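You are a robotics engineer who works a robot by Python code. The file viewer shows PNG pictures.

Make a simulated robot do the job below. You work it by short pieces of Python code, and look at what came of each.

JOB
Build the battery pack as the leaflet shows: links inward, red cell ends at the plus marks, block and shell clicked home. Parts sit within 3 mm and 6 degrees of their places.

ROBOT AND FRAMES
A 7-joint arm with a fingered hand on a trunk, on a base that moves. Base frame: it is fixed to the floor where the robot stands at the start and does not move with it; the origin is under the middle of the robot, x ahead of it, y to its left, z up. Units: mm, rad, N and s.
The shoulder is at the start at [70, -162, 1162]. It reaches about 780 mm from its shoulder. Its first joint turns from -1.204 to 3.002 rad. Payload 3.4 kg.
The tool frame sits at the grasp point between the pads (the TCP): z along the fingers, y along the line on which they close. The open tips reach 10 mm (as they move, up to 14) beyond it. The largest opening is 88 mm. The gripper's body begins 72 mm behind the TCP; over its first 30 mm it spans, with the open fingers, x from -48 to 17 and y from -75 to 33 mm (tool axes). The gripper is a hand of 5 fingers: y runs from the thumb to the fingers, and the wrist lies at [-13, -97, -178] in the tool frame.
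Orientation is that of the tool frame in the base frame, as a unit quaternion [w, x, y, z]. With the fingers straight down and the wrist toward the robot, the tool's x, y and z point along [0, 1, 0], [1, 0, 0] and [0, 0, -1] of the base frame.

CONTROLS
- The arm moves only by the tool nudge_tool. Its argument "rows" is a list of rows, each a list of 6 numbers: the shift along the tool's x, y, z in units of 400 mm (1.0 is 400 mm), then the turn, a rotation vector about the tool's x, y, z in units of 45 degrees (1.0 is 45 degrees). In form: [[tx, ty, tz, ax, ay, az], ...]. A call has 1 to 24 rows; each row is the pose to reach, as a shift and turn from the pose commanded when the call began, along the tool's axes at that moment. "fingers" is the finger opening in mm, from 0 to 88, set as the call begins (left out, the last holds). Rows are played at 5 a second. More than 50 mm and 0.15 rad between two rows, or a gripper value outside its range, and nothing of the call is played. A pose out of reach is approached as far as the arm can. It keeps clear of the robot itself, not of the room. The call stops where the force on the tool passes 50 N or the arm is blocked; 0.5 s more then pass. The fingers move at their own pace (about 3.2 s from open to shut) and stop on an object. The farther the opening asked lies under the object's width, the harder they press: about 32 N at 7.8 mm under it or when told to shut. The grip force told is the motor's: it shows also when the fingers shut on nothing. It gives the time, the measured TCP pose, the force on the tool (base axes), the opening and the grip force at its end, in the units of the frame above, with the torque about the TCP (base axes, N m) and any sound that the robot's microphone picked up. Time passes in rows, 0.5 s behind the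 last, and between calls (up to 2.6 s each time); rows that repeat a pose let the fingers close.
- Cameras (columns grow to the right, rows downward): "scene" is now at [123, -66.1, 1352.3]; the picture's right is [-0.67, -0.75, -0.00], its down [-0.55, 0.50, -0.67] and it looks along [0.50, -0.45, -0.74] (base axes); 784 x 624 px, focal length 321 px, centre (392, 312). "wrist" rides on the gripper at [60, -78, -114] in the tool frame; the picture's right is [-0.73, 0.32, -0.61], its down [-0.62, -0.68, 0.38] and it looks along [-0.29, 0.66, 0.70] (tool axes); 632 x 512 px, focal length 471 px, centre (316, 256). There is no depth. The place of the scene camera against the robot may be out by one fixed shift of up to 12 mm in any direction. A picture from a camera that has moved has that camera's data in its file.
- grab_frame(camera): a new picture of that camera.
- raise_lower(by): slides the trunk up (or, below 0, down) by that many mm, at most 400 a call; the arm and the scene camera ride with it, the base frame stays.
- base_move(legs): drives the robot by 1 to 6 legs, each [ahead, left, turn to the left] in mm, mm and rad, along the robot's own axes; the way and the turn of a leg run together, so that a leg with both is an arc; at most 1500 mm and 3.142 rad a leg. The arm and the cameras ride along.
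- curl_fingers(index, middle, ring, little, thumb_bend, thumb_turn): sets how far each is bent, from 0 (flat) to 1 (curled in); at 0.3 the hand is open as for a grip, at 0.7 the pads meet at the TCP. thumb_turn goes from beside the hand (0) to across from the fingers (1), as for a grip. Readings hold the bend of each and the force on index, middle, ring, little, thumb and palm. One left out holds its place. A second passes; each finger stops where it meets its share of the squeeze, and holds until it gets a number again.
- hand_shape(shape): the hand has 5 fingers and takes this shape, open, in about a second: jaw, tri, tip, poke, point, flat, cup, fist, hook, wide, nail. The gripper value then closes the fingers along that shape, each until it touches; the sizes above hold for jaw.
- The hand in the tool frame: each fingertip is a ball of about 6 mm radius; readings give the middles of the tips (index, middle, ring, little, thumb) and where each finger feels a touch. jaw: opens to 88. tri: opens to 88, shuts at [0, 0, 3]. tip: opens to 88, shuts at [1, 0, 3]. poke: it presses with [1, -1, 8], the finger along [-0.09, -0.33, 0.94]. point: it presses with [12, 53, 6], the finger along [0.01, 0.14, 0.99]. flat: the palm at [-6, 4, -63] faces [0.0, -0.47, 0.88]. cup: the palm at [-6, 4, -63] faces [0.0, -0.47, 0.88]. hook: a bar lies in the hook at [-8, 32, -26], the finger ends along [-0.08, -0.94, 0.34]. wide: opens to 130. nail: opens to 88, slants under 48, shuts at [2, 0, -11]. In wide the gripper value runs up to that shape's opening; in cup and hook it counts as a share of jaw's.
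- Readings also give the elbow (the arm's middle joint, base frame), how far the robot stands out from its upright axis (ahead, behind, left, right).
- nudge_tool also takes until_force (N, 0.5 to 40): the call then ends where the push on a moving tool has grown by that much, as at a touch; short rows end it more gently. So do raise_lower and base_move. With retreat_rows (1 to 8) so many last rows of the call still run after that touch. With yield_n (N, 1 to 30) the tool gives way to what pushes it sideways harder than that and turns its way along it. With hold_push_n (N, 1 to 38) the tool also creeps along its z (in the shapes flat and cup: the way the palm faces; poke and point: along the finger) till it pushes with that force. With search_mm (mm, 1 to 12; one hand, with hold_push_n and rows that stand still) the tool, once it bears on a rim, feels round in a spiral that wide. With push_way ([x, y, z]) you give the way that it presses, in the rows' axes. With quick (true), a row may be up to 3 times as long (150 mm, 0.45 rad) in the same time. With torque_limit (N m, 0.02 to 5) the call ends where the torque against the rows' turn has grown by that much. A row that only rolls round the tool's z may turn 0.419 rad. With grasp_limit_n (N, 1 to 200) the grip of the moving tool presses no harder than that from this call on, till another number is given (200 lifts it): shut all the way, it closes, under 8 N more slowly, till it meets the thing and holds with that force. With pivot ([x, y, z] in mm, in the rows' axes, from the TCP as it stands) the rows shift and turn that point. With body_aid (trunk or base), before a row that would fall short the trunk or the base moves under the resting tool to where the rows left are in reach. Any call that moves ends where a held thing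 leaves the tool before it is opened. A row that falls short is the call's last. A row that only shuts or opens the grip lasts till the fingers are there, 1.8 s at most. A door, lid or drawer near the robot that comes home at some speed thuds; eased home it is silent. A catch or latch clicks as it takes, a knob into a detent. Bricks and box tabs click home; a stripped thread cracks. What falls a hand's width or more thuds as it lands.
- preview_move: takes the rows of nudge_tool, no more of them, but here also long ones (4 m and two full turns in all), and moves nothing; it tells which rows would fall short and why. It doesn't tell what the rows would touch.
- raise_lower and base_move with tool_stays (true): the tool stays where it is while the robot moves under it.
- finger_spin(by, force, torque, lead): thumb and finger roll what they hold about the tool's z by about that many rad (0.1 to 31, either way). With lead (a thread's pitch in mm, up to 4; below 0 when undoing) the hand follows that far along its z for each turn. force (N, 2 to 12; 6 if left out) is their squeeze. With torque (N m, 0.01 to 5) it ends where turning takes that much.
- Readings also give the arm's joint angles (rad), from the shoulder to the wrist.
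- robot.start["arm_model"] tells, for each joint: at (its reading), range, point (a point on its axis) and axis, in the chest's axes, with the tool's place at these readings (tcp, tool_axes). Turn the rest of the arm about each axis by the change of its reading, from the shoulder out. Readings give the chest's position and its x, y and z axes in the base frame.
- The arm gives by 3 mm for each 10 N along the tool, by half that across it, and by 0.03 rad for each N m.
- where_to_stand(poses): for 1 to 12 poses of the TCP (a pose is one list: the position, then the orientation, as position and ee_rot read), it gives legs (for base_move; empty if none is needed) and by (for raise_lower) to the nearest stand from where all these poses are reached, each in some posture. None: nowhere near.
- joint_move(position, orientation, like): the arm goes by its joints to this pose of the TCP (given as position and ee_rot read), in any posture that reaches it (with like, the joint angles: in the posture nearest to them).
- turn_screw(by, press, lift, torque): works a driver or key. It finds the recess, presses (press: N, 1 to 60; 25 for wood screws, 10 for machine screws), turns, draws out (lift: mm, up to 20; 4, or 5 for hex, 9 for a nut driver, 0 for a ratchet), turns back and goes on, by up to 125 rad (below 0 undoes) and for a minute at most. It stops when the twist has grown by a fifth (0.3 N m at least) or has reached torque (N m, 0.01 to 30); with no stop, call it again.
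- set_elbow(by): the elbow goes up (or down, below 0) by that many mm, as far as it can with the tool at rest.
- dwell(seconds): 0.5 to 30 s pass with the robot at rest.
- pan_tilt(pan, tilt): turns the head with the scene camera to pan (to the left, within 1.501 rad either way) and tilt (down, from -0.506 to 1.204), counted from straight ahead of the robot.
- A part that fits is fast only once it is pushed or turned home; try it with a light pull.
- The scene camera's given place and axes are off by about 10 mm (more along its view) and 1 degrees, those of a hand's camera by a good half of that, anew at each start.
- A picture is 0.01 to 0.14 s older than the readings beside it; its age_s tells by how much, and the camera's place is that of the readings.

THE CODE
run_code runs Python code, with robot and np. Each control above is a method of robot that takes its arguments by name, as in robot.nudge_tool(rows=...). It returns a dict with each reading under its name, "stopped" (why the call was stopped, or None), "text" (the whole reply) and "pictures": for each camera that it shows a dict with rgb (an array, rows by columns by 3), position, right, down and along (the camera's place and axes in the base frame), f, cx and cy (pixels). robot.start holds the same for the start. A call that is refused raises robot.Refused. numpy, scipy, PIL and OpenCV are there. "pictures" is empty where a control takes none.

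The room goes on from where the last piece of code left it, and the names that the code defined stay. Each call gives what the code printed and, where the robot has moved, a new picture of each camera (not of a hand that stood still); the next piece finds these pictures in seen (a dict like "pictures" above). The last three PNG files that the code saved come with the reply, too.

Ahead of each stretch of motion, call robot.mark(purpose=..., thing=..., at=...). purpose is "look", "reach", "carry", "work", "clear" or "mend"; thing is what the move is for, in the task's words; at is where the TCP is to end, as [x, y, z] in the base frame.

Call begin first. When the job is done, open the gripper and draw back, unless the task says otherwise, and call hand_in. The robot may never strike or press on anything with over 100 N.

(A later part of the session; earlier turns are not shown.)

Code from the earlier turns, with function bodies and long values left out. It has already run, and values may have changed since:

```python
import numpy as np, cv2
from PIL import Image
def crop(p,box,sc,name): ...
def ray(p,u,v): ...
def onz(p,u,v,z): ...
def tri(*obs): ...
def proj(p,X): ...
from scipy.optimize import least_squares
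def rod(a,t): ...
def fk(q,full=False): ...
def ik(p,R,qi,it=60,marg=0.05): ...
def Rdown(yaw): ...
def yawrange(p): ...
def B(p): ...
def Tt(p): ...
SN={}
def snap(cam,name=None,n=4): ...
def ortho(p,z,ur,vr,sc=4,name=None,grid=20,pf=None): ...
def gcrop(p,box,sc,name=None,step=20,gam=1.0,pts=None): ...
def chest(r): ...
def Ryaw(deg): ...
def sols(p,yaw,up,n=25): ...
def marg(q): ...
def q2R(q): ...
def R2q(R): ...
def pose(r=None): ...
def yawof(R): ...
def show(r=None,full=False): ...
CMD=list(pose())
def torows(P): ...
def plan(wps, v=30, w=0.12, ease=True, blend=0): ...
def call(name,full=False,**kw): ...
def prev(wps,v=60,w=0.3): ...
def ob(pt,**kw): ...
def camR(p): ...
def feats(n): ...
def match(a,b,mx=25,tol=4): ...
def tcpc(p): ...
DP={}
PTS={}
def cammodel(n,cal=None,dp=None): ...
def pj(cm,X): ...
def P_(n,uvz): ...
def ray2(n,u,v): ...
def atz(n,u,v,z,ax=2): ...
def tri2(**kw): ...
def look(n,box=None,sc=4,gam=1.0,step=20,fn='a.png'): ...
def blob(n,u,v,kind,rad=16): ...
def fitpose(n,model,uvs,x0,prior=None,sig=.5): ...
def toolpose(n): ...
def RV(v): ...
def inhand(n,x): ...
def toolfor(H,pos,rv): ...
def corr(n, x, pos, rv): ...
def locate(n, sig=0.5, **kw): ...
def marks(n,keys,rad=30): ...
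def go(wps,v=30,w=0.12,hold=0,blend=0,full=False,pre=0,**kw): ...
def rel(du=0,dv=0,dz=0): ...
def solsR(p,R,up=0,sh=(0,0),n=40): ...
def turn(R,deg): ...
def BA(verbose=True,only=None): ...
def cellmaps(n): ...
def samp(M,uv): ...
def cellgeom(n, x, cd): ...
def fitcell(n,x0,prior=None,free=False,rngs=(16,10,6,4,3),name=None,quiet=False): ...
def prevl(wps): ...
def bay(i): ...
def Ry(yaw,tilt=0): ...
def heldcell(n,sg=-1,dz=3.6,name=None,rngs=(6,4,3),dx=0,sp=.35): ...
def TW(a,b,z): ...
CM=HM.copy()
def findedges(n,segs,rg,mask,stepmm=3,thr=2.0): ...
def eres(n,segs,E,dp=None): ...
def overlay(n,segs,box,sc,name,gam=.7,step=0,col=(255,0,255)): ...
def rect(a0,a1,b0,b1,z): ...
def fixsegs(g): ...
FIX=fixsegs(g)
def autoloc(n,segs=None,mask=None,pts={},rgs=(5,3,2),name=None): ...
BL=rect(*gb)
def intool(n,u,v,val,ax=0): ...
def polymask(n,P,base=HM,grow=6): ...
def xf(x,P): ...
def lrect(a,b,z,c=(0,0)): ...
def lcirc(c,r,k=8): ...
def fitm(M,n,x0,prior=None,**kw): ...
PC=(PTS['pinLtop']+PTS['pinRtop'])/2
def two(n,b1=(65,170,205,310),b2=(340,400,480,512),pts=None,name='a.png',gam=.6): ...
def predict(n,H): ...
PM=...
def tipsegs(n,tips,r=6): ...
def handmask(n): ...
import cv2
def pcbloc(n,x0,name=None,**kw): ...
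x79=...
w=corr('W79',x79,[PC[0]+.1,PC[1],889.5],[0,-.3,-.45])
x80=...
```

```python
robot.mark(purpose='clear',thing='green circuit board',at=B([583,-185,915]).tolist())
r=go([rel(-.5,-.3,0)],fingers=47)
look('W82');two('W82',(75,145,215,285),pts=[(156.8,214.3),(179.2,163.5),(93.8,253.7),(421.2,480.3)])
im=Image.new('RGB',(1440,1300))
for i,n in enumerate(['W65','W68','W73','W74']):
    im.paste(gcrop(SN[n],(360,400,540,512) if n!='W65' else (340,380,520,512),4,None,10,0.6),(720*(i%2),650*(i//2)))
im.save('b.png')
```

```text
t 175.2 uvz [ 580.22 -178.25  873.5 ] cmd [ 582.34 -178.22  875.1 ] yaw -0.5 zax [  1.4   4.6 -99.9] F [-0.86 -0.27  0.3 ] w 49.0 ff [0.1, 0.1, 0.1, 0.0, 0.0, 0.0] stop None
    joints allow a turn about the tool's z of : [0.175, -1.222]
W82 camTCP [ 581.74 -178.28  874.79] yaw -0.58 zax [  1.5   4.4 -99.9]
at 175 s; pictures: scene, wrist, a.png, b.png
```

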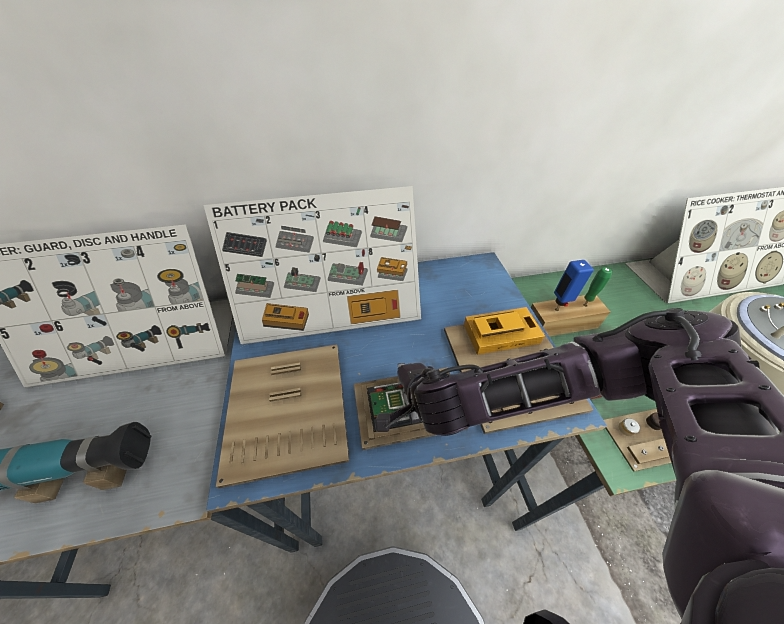

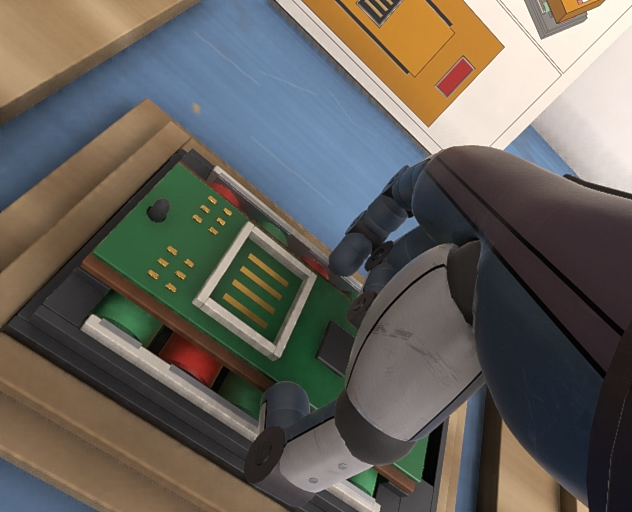

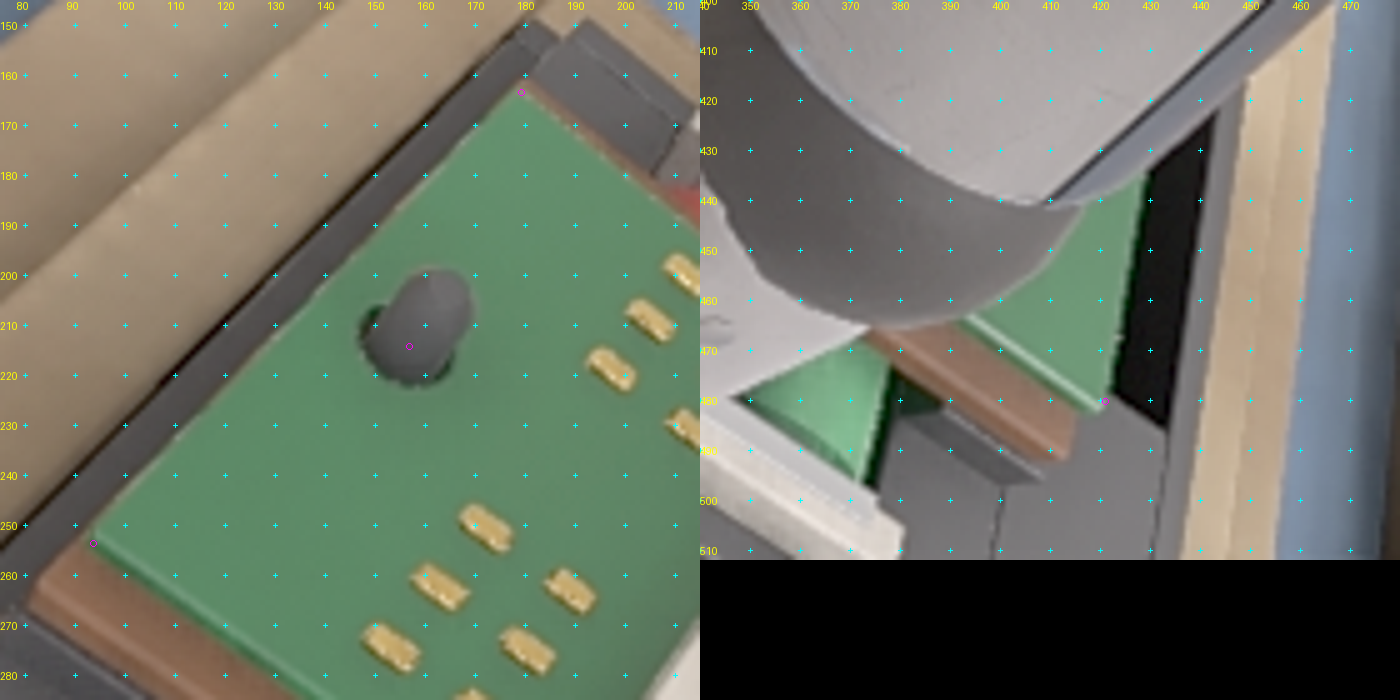

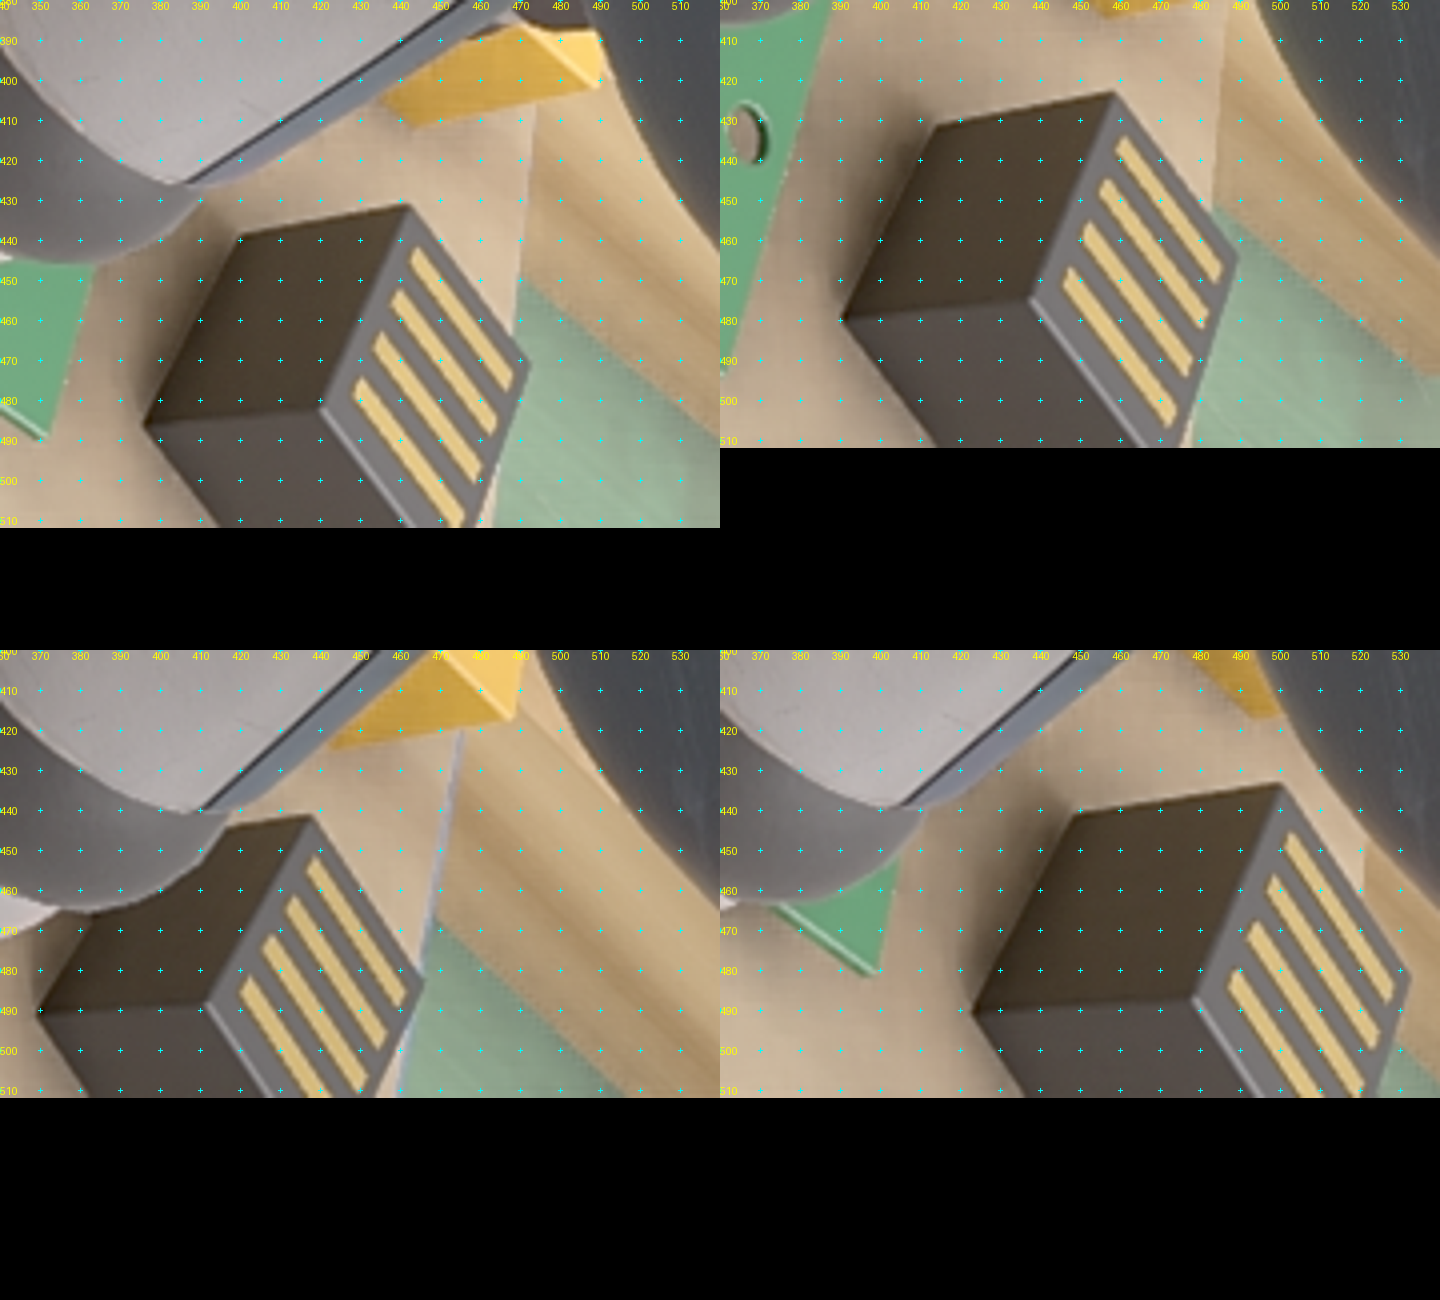

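```python
def boxfit(obs,x0,z0=854.):
    # x: cu,cv,yaw,a,b,h ; obs: (n,(sa,sb,top),uv)
    def f(x):
        return np.concatenate([P_(n,np.r_[x[0],x[1],z0]+RV([0,0,x[2]])@[s[0]*x[3]/2,s[1]*x[4]/2,s[2]*x[5]])-uv for n,s,uv in obs])
    o=least_squares(f,x0);print(o.x,np.sqrt(np.diag(np.linalg.inv(o.jac.T@o.jac)))*.5,o.fun.round(1));return o.x
locate('W74',fixscrewFR=(74,75),shellNLb=(275,200),shellNLt=(316.3,165.3))
BK=boxfit([('W68',(-1,1,0),(390,479.5)),('W68',(1,1,0),(413.7,431.3)),('W68',(1,1,1),(458.5,422.5)),('W68',(-1,1,1),(437,475)),('W68',(1,-1,1),(489.7,464)),
 ('W73',(-1,1,0),(369,491)),('W73',(1,1,1),(438,441)),('W73',(-1,1,1),(411.3,488.3)),('W73',(1,-1,1),(466.3,482.3)),
 ('W74',(-1,1,0),(422.7,491)),('W74',(1,1,0),(448,441)),('W74',(1,1,1),(500.5,433)),('W74',(-1,1,1),(477.7,487.3)),('W74',(1,-1,1),(533,482)),
 ('W65',(-1,1,0),(375.7,486.3)),('W65',(1,1,0),(399.7,438.5)),('W65',(1,1,1),(442.5,430.7)),('W65',(-1,1,1),(419.7,482.3)),('W65',(1,-1,1),(473,470.7))],[612,-485,-20,29,24,28])
gcrop(SN['W82'],(80,150,340,380),5,'a.png',10,0.6)
print(tri2(W73=(489,417.7),W65=(490.5,402)),atz('W73',489,417.7,882),atz('W73',443,425,854),atz('W65',443,412,854),atz('W68',457,404.5,854))
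```

```text
locate W74 [-0.7   0.75 -0.38] [ 0.08  0.04 -0.05] res [ 0.1 -0.2 -0.3  0.3  0.1  0. ] TCP [ 610.12 -388.82  865.45]
[ 612.3  -485.58  -17.09   28.18   23.24   25.21] [0.08 0.13 0.25 0.15 0.16 0.12] [-0.4  0.5 -0.1 -0.  -0.4  0.  -0.1 -0.2 -0.3  0.  -0.2 -0.2 -0.3 -0.6  0.2 -0.4  0.   0.6 -0.2 -0.6  0.4 -0.4 -0.4 -0.5  0.4 -0.7 -0.3 -1.   0.1  1.1  0.8
  0.7  0.2  0.6  0.7  0.7  0.3  0.9]
(array([ 665.95, -513.64,  875.76]), {'W73': [0.1, -0.1], 'W65': [-0.1, 0.1]}) [ 659.51 -506.06  882.  ] [ 659.09 -504.87  854.  ] [ 658.76 -503.94  854.  ] [ 659.35 -504.96  854.  ]
at 175 s; pictures: a.png
```

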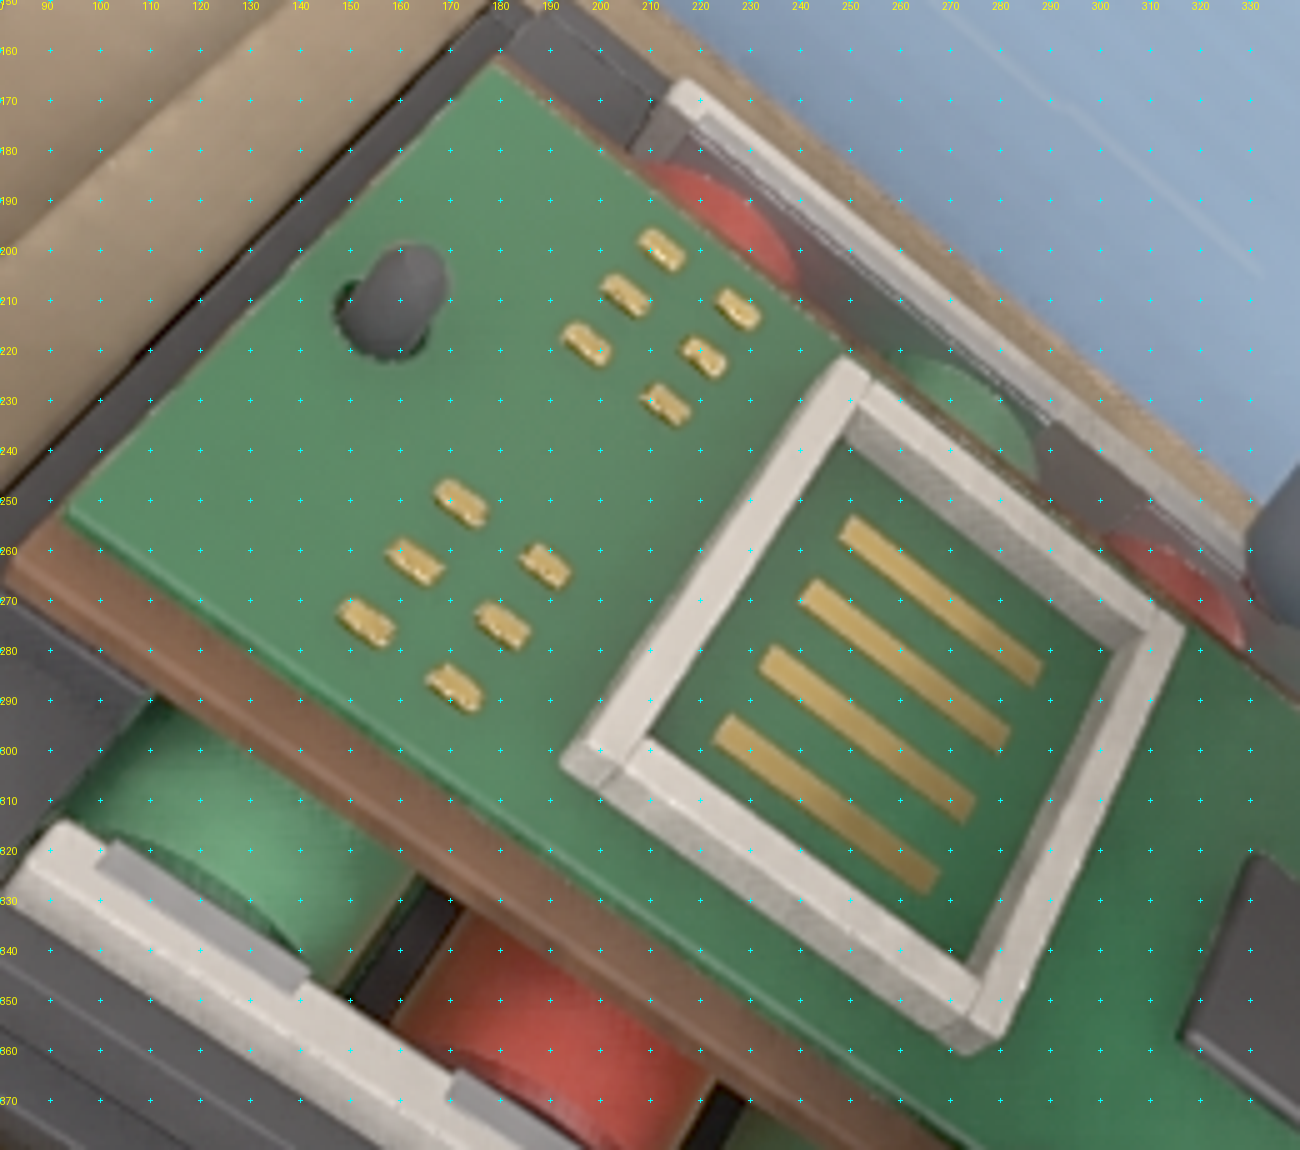

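```python
x82=pcbloc('W82',x80,None,HL=(156.3,213.7), FL=(178.6,162.7), NL=(93.3,251.3), NR=(420.3,481.5), sFL=(248.8,220.7), sFR=(317.3,275.5), sNR=(281,357.2))
zt=x82[2]+4.1
for k,uv in dict(FL=(249,234),FR=(309,277.5),NR=(277.5,345),NL=(209,297)).items():print(k,atz('W82',*uv,zt))
print([n for n in SN if n.startswith('W')][-40:])
im=Image.new('RGB',(1500,1200))
for i,n in enumerate(['W29','W30','W55','W56','W57','W59']):
    im.paste(gcrop(SN[n],(300,262,550,512) if i>1 else (0,0,632,512),2 if i>1 else .79,None,50,0.7),(500*(i%3),600*(i//3)))
im.save('a.png')
```

```text
fit [ 579.74 -174.55  882.11    0.25    0.54   -0.73] sd [0.14 0.06 0.17 0.25 0.36 0.15] res [-0.1 -0.5  0.   0.   0.   0.   0.2 -0.3  0.1  0.2  0.1  0.4 -0.3  0.2]
loc W82 [ 0.19 -1.03 -0.33] [ 0.03 -0.04  0.2 ] inl 165 / 174 pts [] TCP [ 581.93 -179.31  874.46]
fit [ 579.91 -175.6   881.78    0.28    0.51   -0.53] sd [0.14 0.06 0.17 0.25 0.36 0.15] res [-0.1 -0.5  0.   0.   0.   0.   0.2 -0.3  0.1  0.2  0.1  0.4 -0.3  0.2]
holes [[ 580.43 -119.59  882.06]
 [ 579.38 -231.6   881.53]] pins [ 580.37 -119.83  886.84] [ 579.35 -231.61  887.32]
FL [ 592.98 -145.31  885.88]
FR [ 594.19 -170.18  885.88]
NR [ 565.72 -170.    885.88]
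NL [ 565.37 -145.33  885.88]
['W43', 'W44', 'W45', 'W46', 'W47', 'W48', 'W49', 'W50', 'W51', 'W52', 'W53', 'W54', 'W55', 'W56', 'W57', 'W58', 'W59', 'W60', 'W61', 'W62', 'W63', 'W64', 'W65', 'W66', 'W67', 'W68', 'W69', 'W70', 'W71', 'W72', 'W73', 'W74', 'W75', 'W76', 'W77', 'W78', 'W79', 'W80', 'W81', 'W82']
at 175 s; pictures: a.png
```

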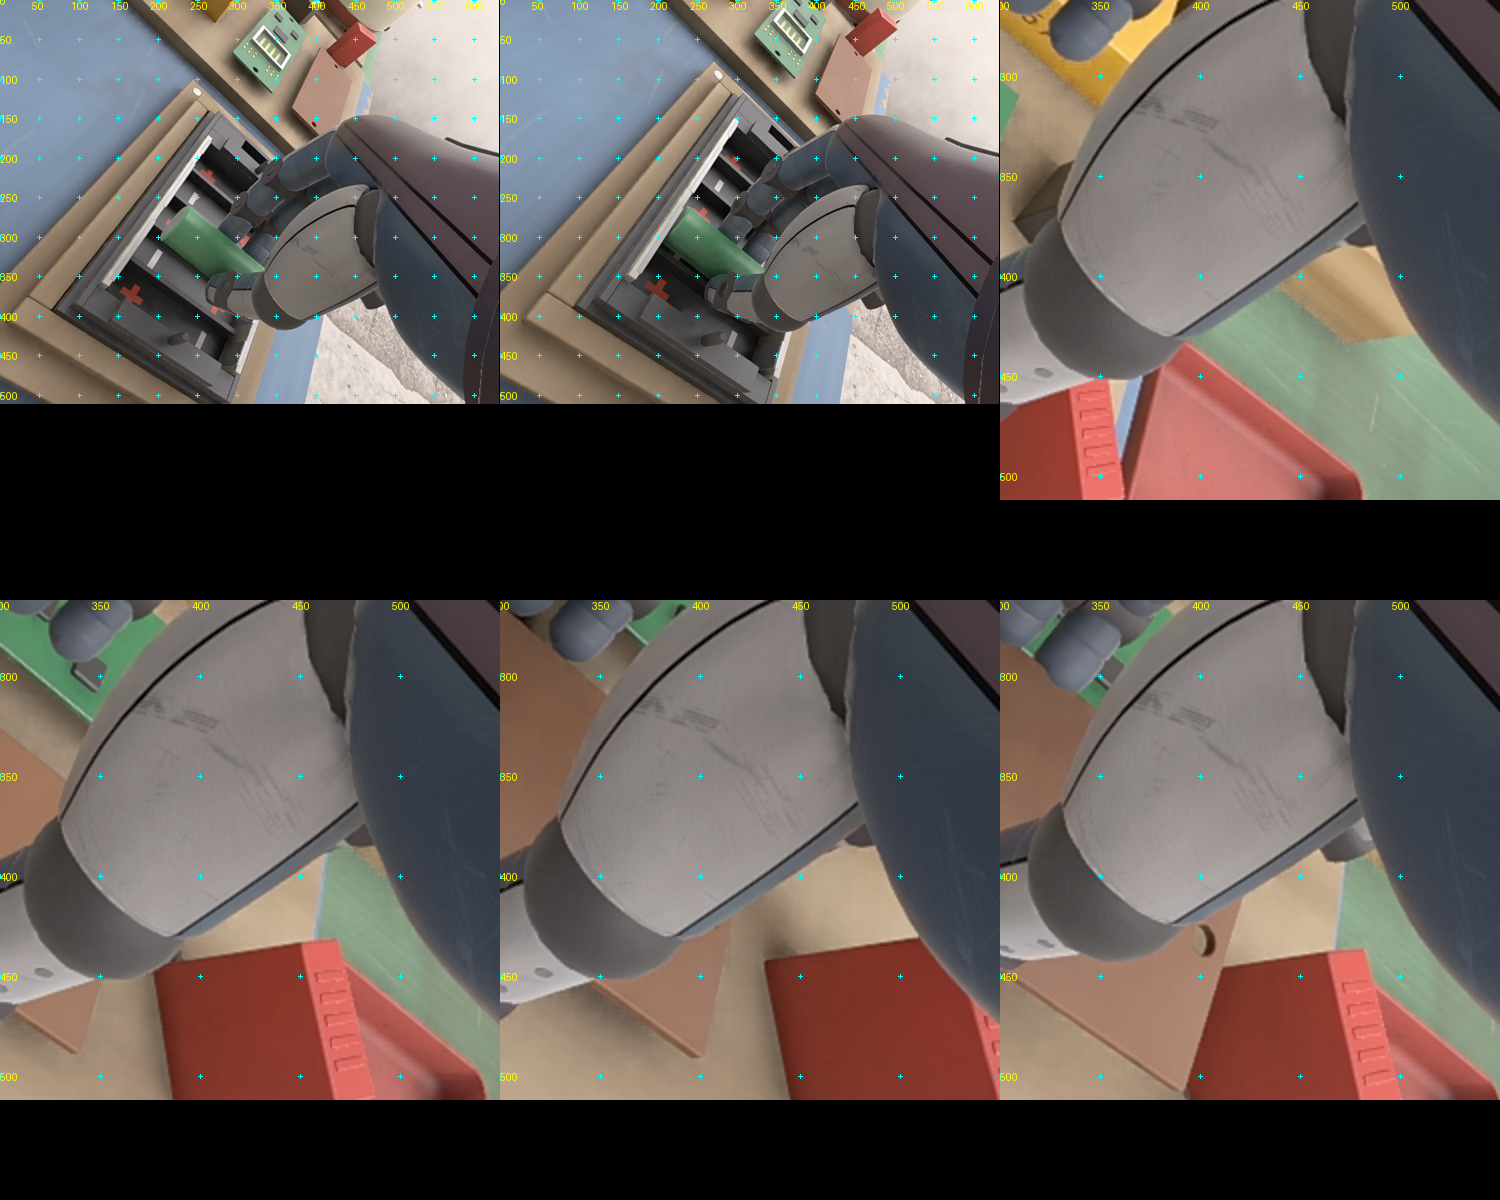

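```python
r=go([(rel(0,0,14)[0],CMD[1].copy()),((586,-205,922),Ryaw(-3))],v=20,blend=.5)
r=call('hand_shape',shape='tri')
look('W83',(0,130,480,512),3,0.6)
prev([((608,-460,925),-15),((612.8,-485,897),-17),((612.8,-485,874),-17)])
```

```text
t 176.4 uvz [ 584.86 -204.72  920.1 ] cmd [ 586. -205.  922.] yaw -2.9 zax [   0.2    0.3 -100. ] F [ 0.37 -0.6   0.8 ] w 49.0 ff [0.1, 0.0, 0.0, 0.0, 0.0, 0.0] stop None
    joints allow a turn about the tool's z of : [0.175, -1.047]
t 177.3 uvz [ 585.06 -204.42  919.9 ] cmd [ 586. -205.  922.] yaw -2.9 zax [   0.3    0.1 -100. ] F [-0.14 -0.93  0.1 ] w 82.3 ff [0.0, 0.0, 0.0, 0.0, 0.0, 0.1] stop None
W83 camTCP [ 585.97 -206.06  921.09] yaw -3.01 zax [   0.3    0.  -100. ]
6 every row is in reach
fingertips at the last pose, as now bent (base frame): [[407.0, -718.0, 871.0], [396.0, -726.0, 869.0], [348.0, -701.0, 920.0], [340.0, -708.0, 925.0], [329.0, -657.0, 871.0]]
at 177 s; pictures: scene, wrist, a.png
```

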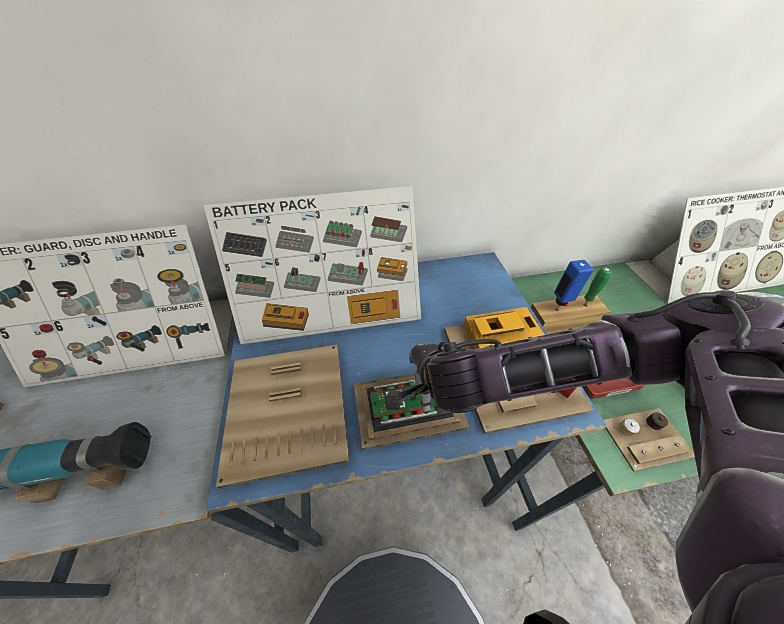

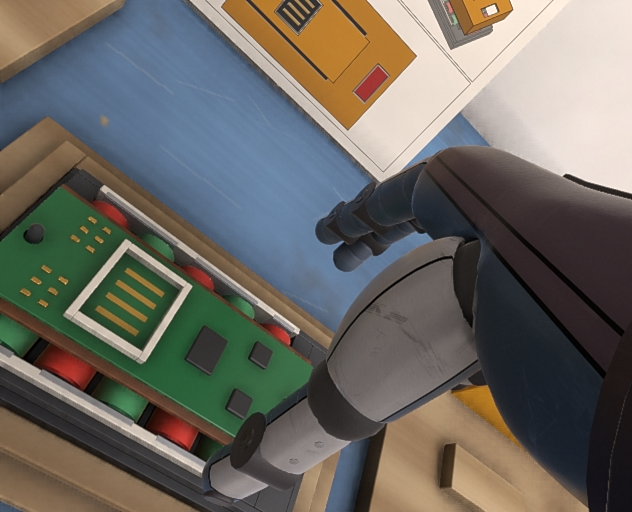

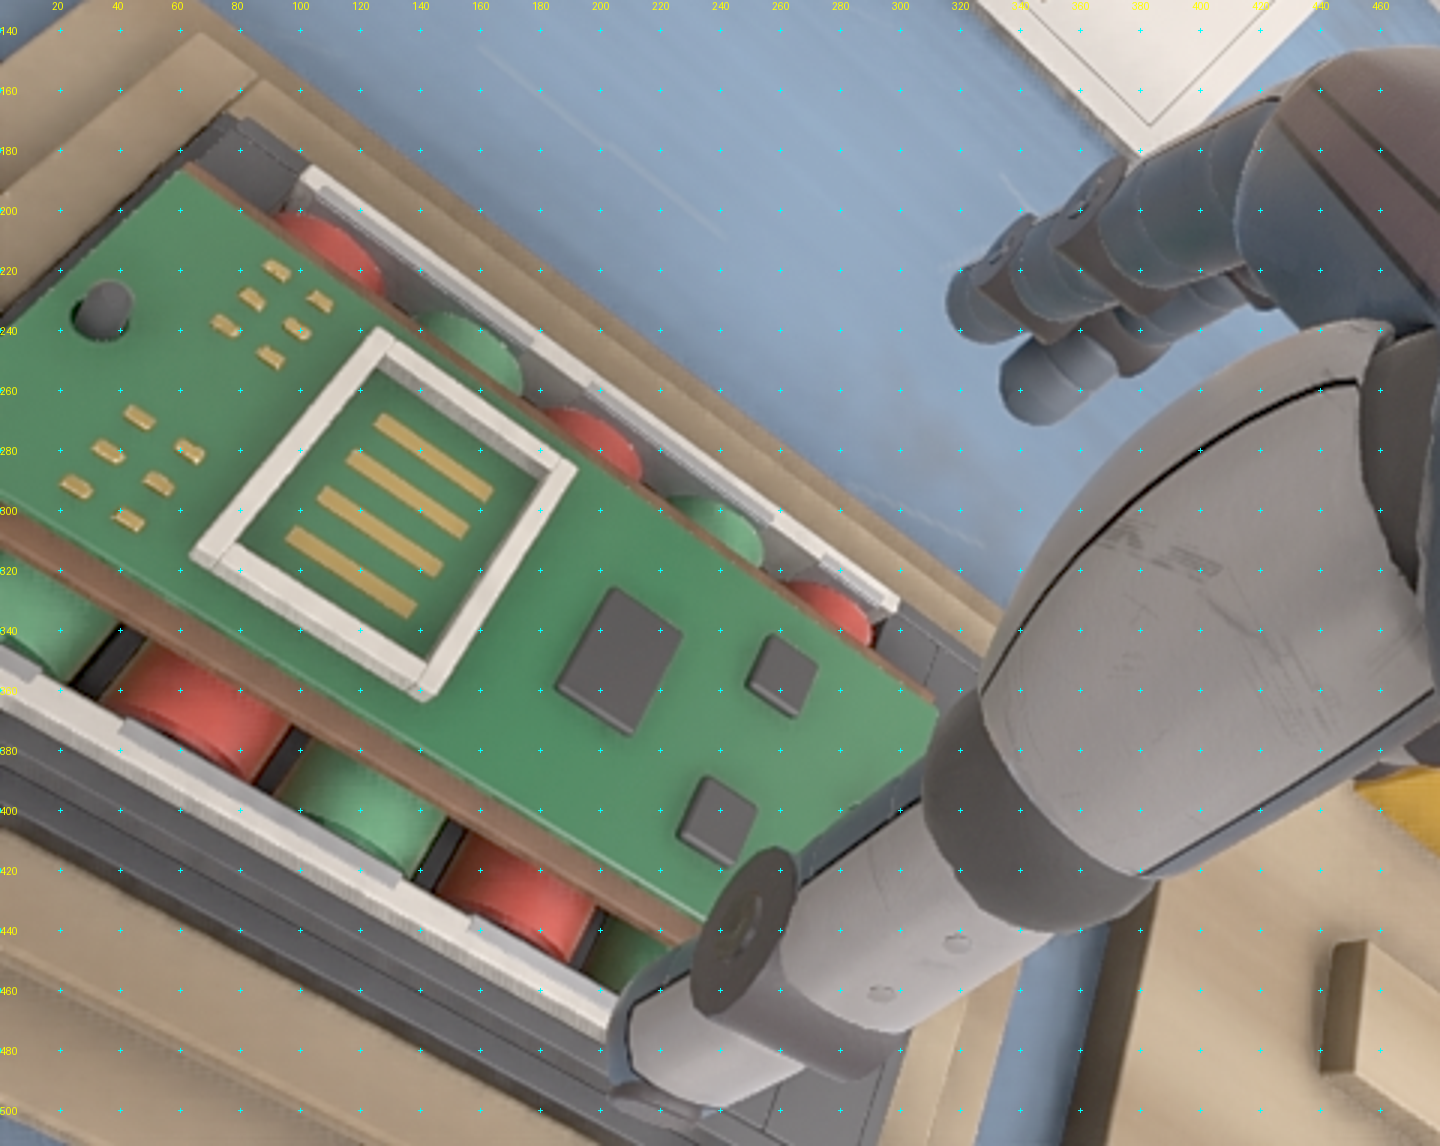

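```python
robot.mark(purpose='reach',thing='terminal block',at=B([612.8,-485,874.5]).tolist())
r=go([((609,-470,920),-16),((612.8,-485,893),-17)],v=34,blend=.7,fingers=42,full=True)
look('W84',(150,150,550,512),3,0.6)
```

```text
t 179.9 uvz [ 613.5  -485.41  892.8 ] cmd [ 612.8 -485.   893. ] yaw -17.1 zax [   0.4    0.2 -100. ] F [0.02 0.45 0.8 ] w 40.9 ff [0.0, 0.1, 0.0, 0.1, 0.0, 0.0] stop None
    joints allow a turn about the tool's z of : [2.269, -0.175]
    tips [[6.9, 26.3, 3.3], [-7.7, 26.4, 3.1], [-20.2, -5.5, -46.5], [-30.7, -6.5, -52.6], [0.1, -27.5, 1.8]] q [1.232, 1.388, -1.88, 1.735, 0.574, -0.59, 1.325] M [-0.02  0.01  0.01] trunk [-750.0, 190.0]
W84 camTCP [ 614.91 -486.96  892.16] yaw -16.99 zax [   0.4    0.3 -100. ]
at 180 s; pictures: scene, wrist, a.png
```

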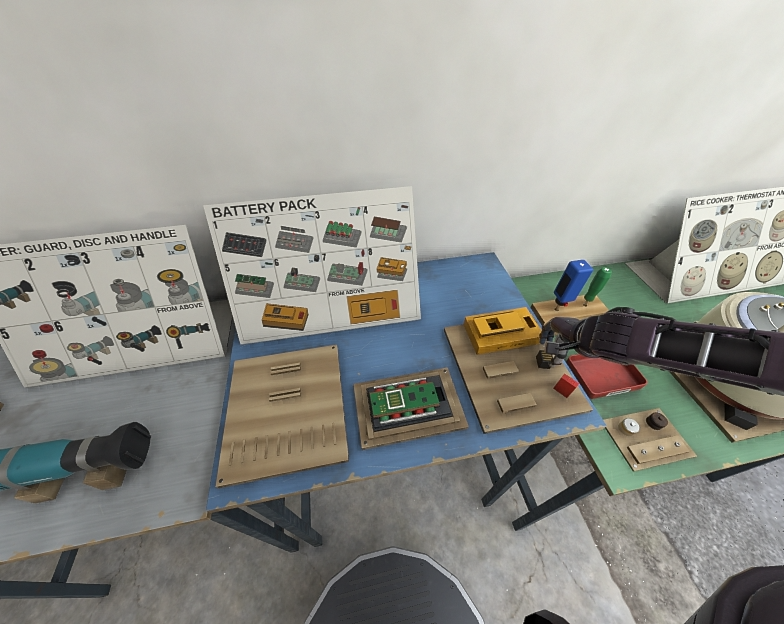

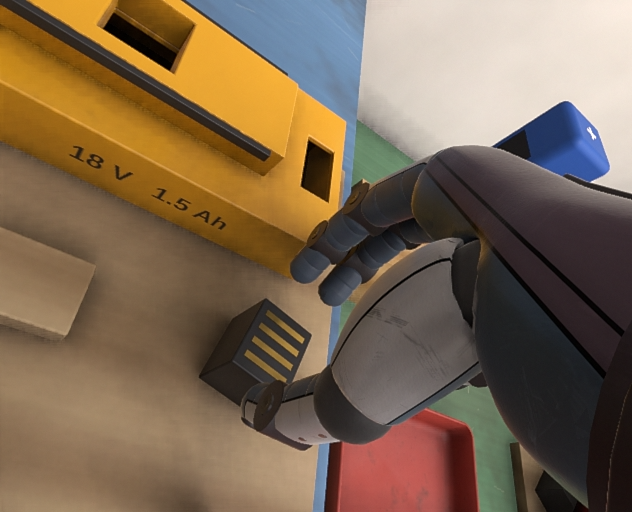

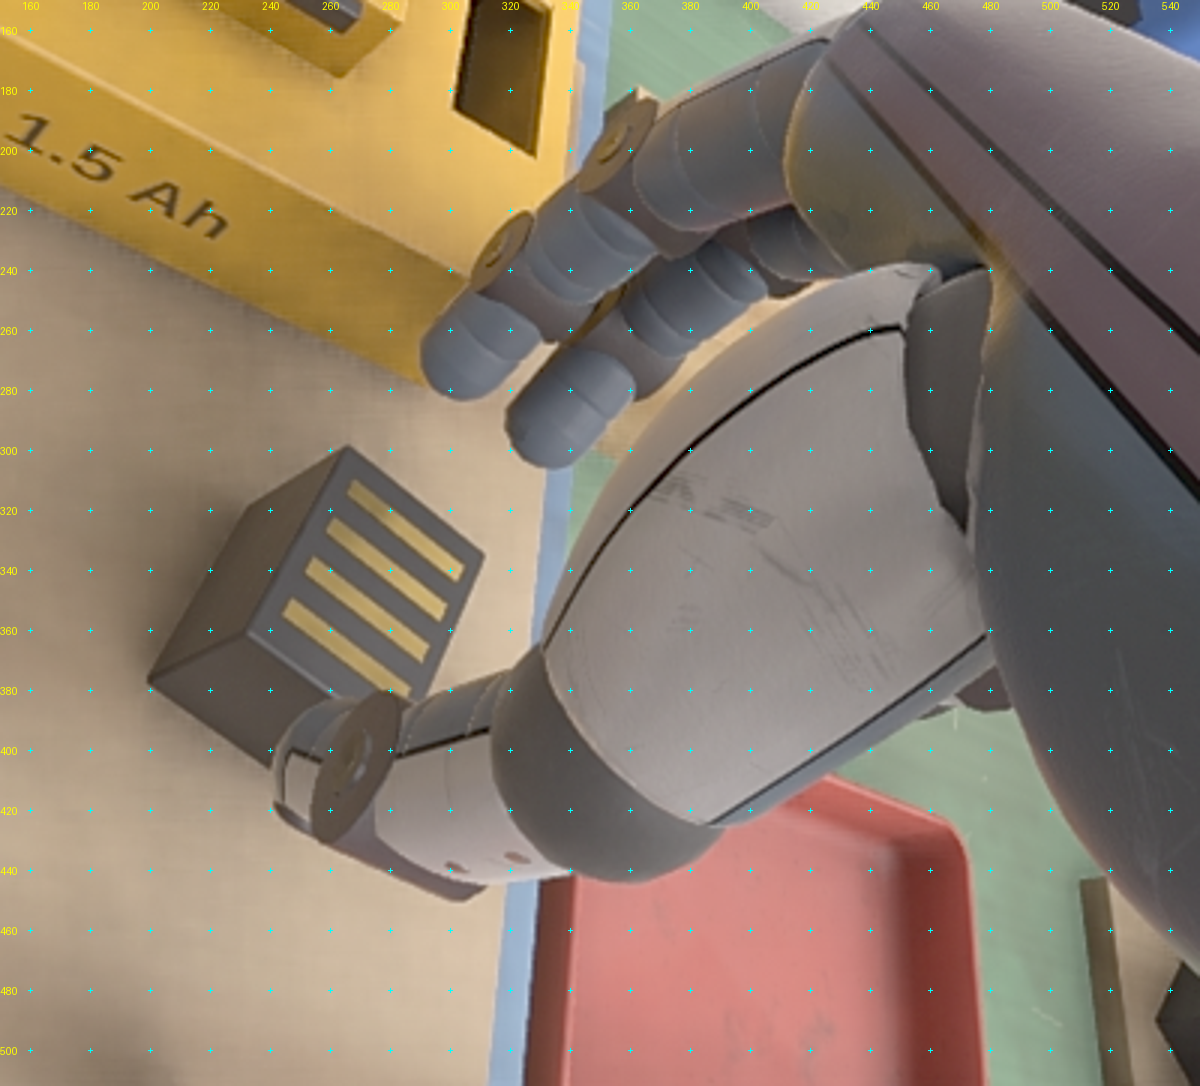

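```python
o84=[('W84',(-1,1,0),(198.7,376.3)),('W84',(1,1,0),(232,319)),('W84',(1,1,1),(265.7,298)),('W84',(-1,1,1),(232,360.3)),('W84',(1,-1,1),(311.7,334.7))]
b=boxfit(o84,BK)
def boxm(a,b,h): return {k+t:(sa*a/2,sb*b/2,h*(t=='t')) for k,(sa,sb) in dict(FL=(1,1),FR=(1,-1),NL=(-1,1),NR=(-1,-1)).items() for t in 'tb'}
BM=boxm(28.2,23.2,25.2)
x84=fitm(BM,'W84',[612,-485,854,0,0,-17],prior=lambda x:np.r_[(x[2]-854)/1,x[3:5]/.3],NLb=(198.7,376.3),FLb=(232,319),FLt=(265.7,298),NLt=(232,360.3),FRt=(311.7,334.7))
print(inhand('W84',x84))
s=snap('scene','S84');gcrop(s,(350,350,480,460),10,'a.png',20,0.8)
```

```text
[ 612.94 -485.97  -17.03   27.79   23.27   25.39] [0.13 0.18 0.36 0.2  0.27 0.29] [-0.1  0.4  0.2 -0.1 -0.2  0.1  0.1 -0.4 -0.   0. ]
fit [ 613.13 -486.16  853.59    0.13    0.12  -17.28] sd [0.29 0.3  0.58 0.24 0.24 0.3 ] res [-0.2  0.6  0.7 -0.4  0.1 -0.  -0.2 -0.1 -0.3 -0.1]
(array([ 0.07, -2.04, 38.56]), array([[-0.01,  1.  ,  0.  ],
       [ 1.  ,  0.01,  0.01],
       [ 0.01,  0.  , -1.  ]]))
at 180 s; pictures: a.png
```

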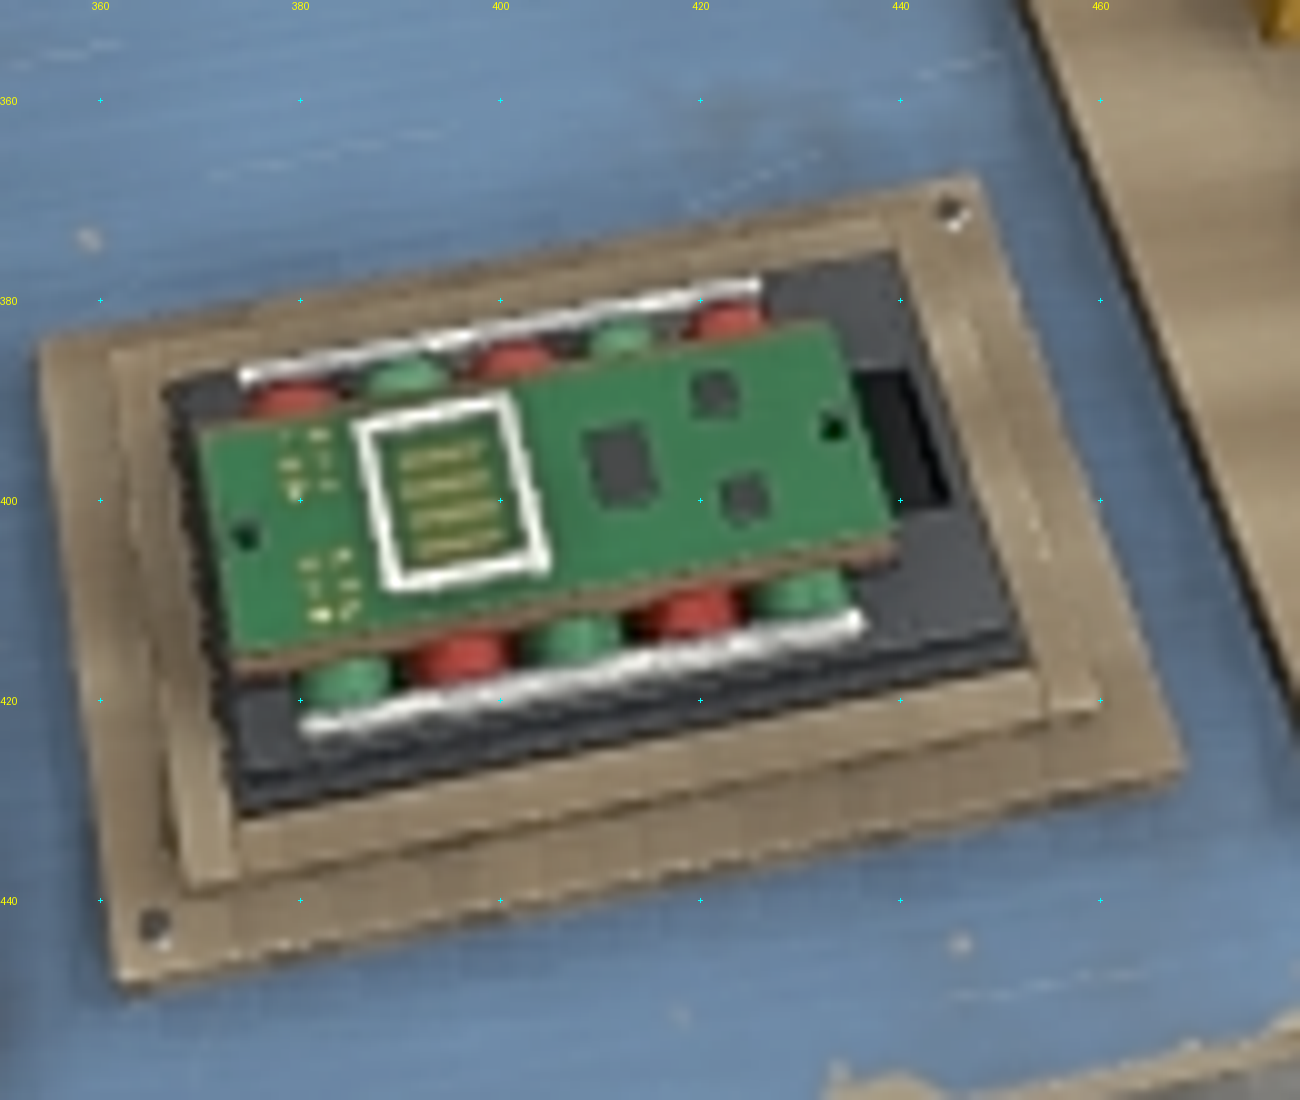

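```python
r=go([rel(-1.2,.4,-21)],v=9)
r=go([rel(0,0,0)],hold=2,fingers=0,grasp_limit_n=24,full=True)
look('W85',(200,220,420,470),5,0.6,10)
```

```text
t 181.0 uvz [ 611.72 -484.34  871.8 ] cmd [ 611.6 -484.6  872. ] yaw -17.1 zax [   0.4    0.2 -100. ] F [ 0.18 -0.9   0.7 ] w 40.9 ff [0.1, 0.0, 0.0, 0.1, 0.0, 0.1] stop None
    joints allow a turn about the tool's z of : [2.443, -0.349]
t 182.8 uvz [ 611.66 -484.47  871.8 ] cmd [ 611.6 -484.6  872. ] yaw -17.1 zax [   0.4    0.2 -100. ] F [ 0.52 -0.43  1.  ] w 21.6 ff [11.6, 10.7, 0.0, 0.1, 22.2, 0.0] stop None
    mean force : [-0.06, 0.08, 0.0]
    touch : [[7.0, 13.1, 2.8], [-9.7, 14.2, 2.8], None, None, [0.4, -14.3, 1.7]]
    joints allow a turn about the tool's z of : [2.443, -0.349]
    tips [[6.5, 16.2, 2.0], [-9.3, 16.9, 2.8], [-21.3, -7.1, -52.1], [-30.0, -7.6, -57.1], [-0.4, -18.6, 1.6]] q [1.166, 1.353, -1.873, 1.693, 0.487, -0.557, 1.414] M [-0.02  0.01  0.01] trunk [-750.0, 190.0]
W85 camTCP [ 610.67 -486.23  871.78] yaw -17.06 zax [   0.3    0.1 -100. ]
at 183 s; pictures: scene, wrist, a.png
```

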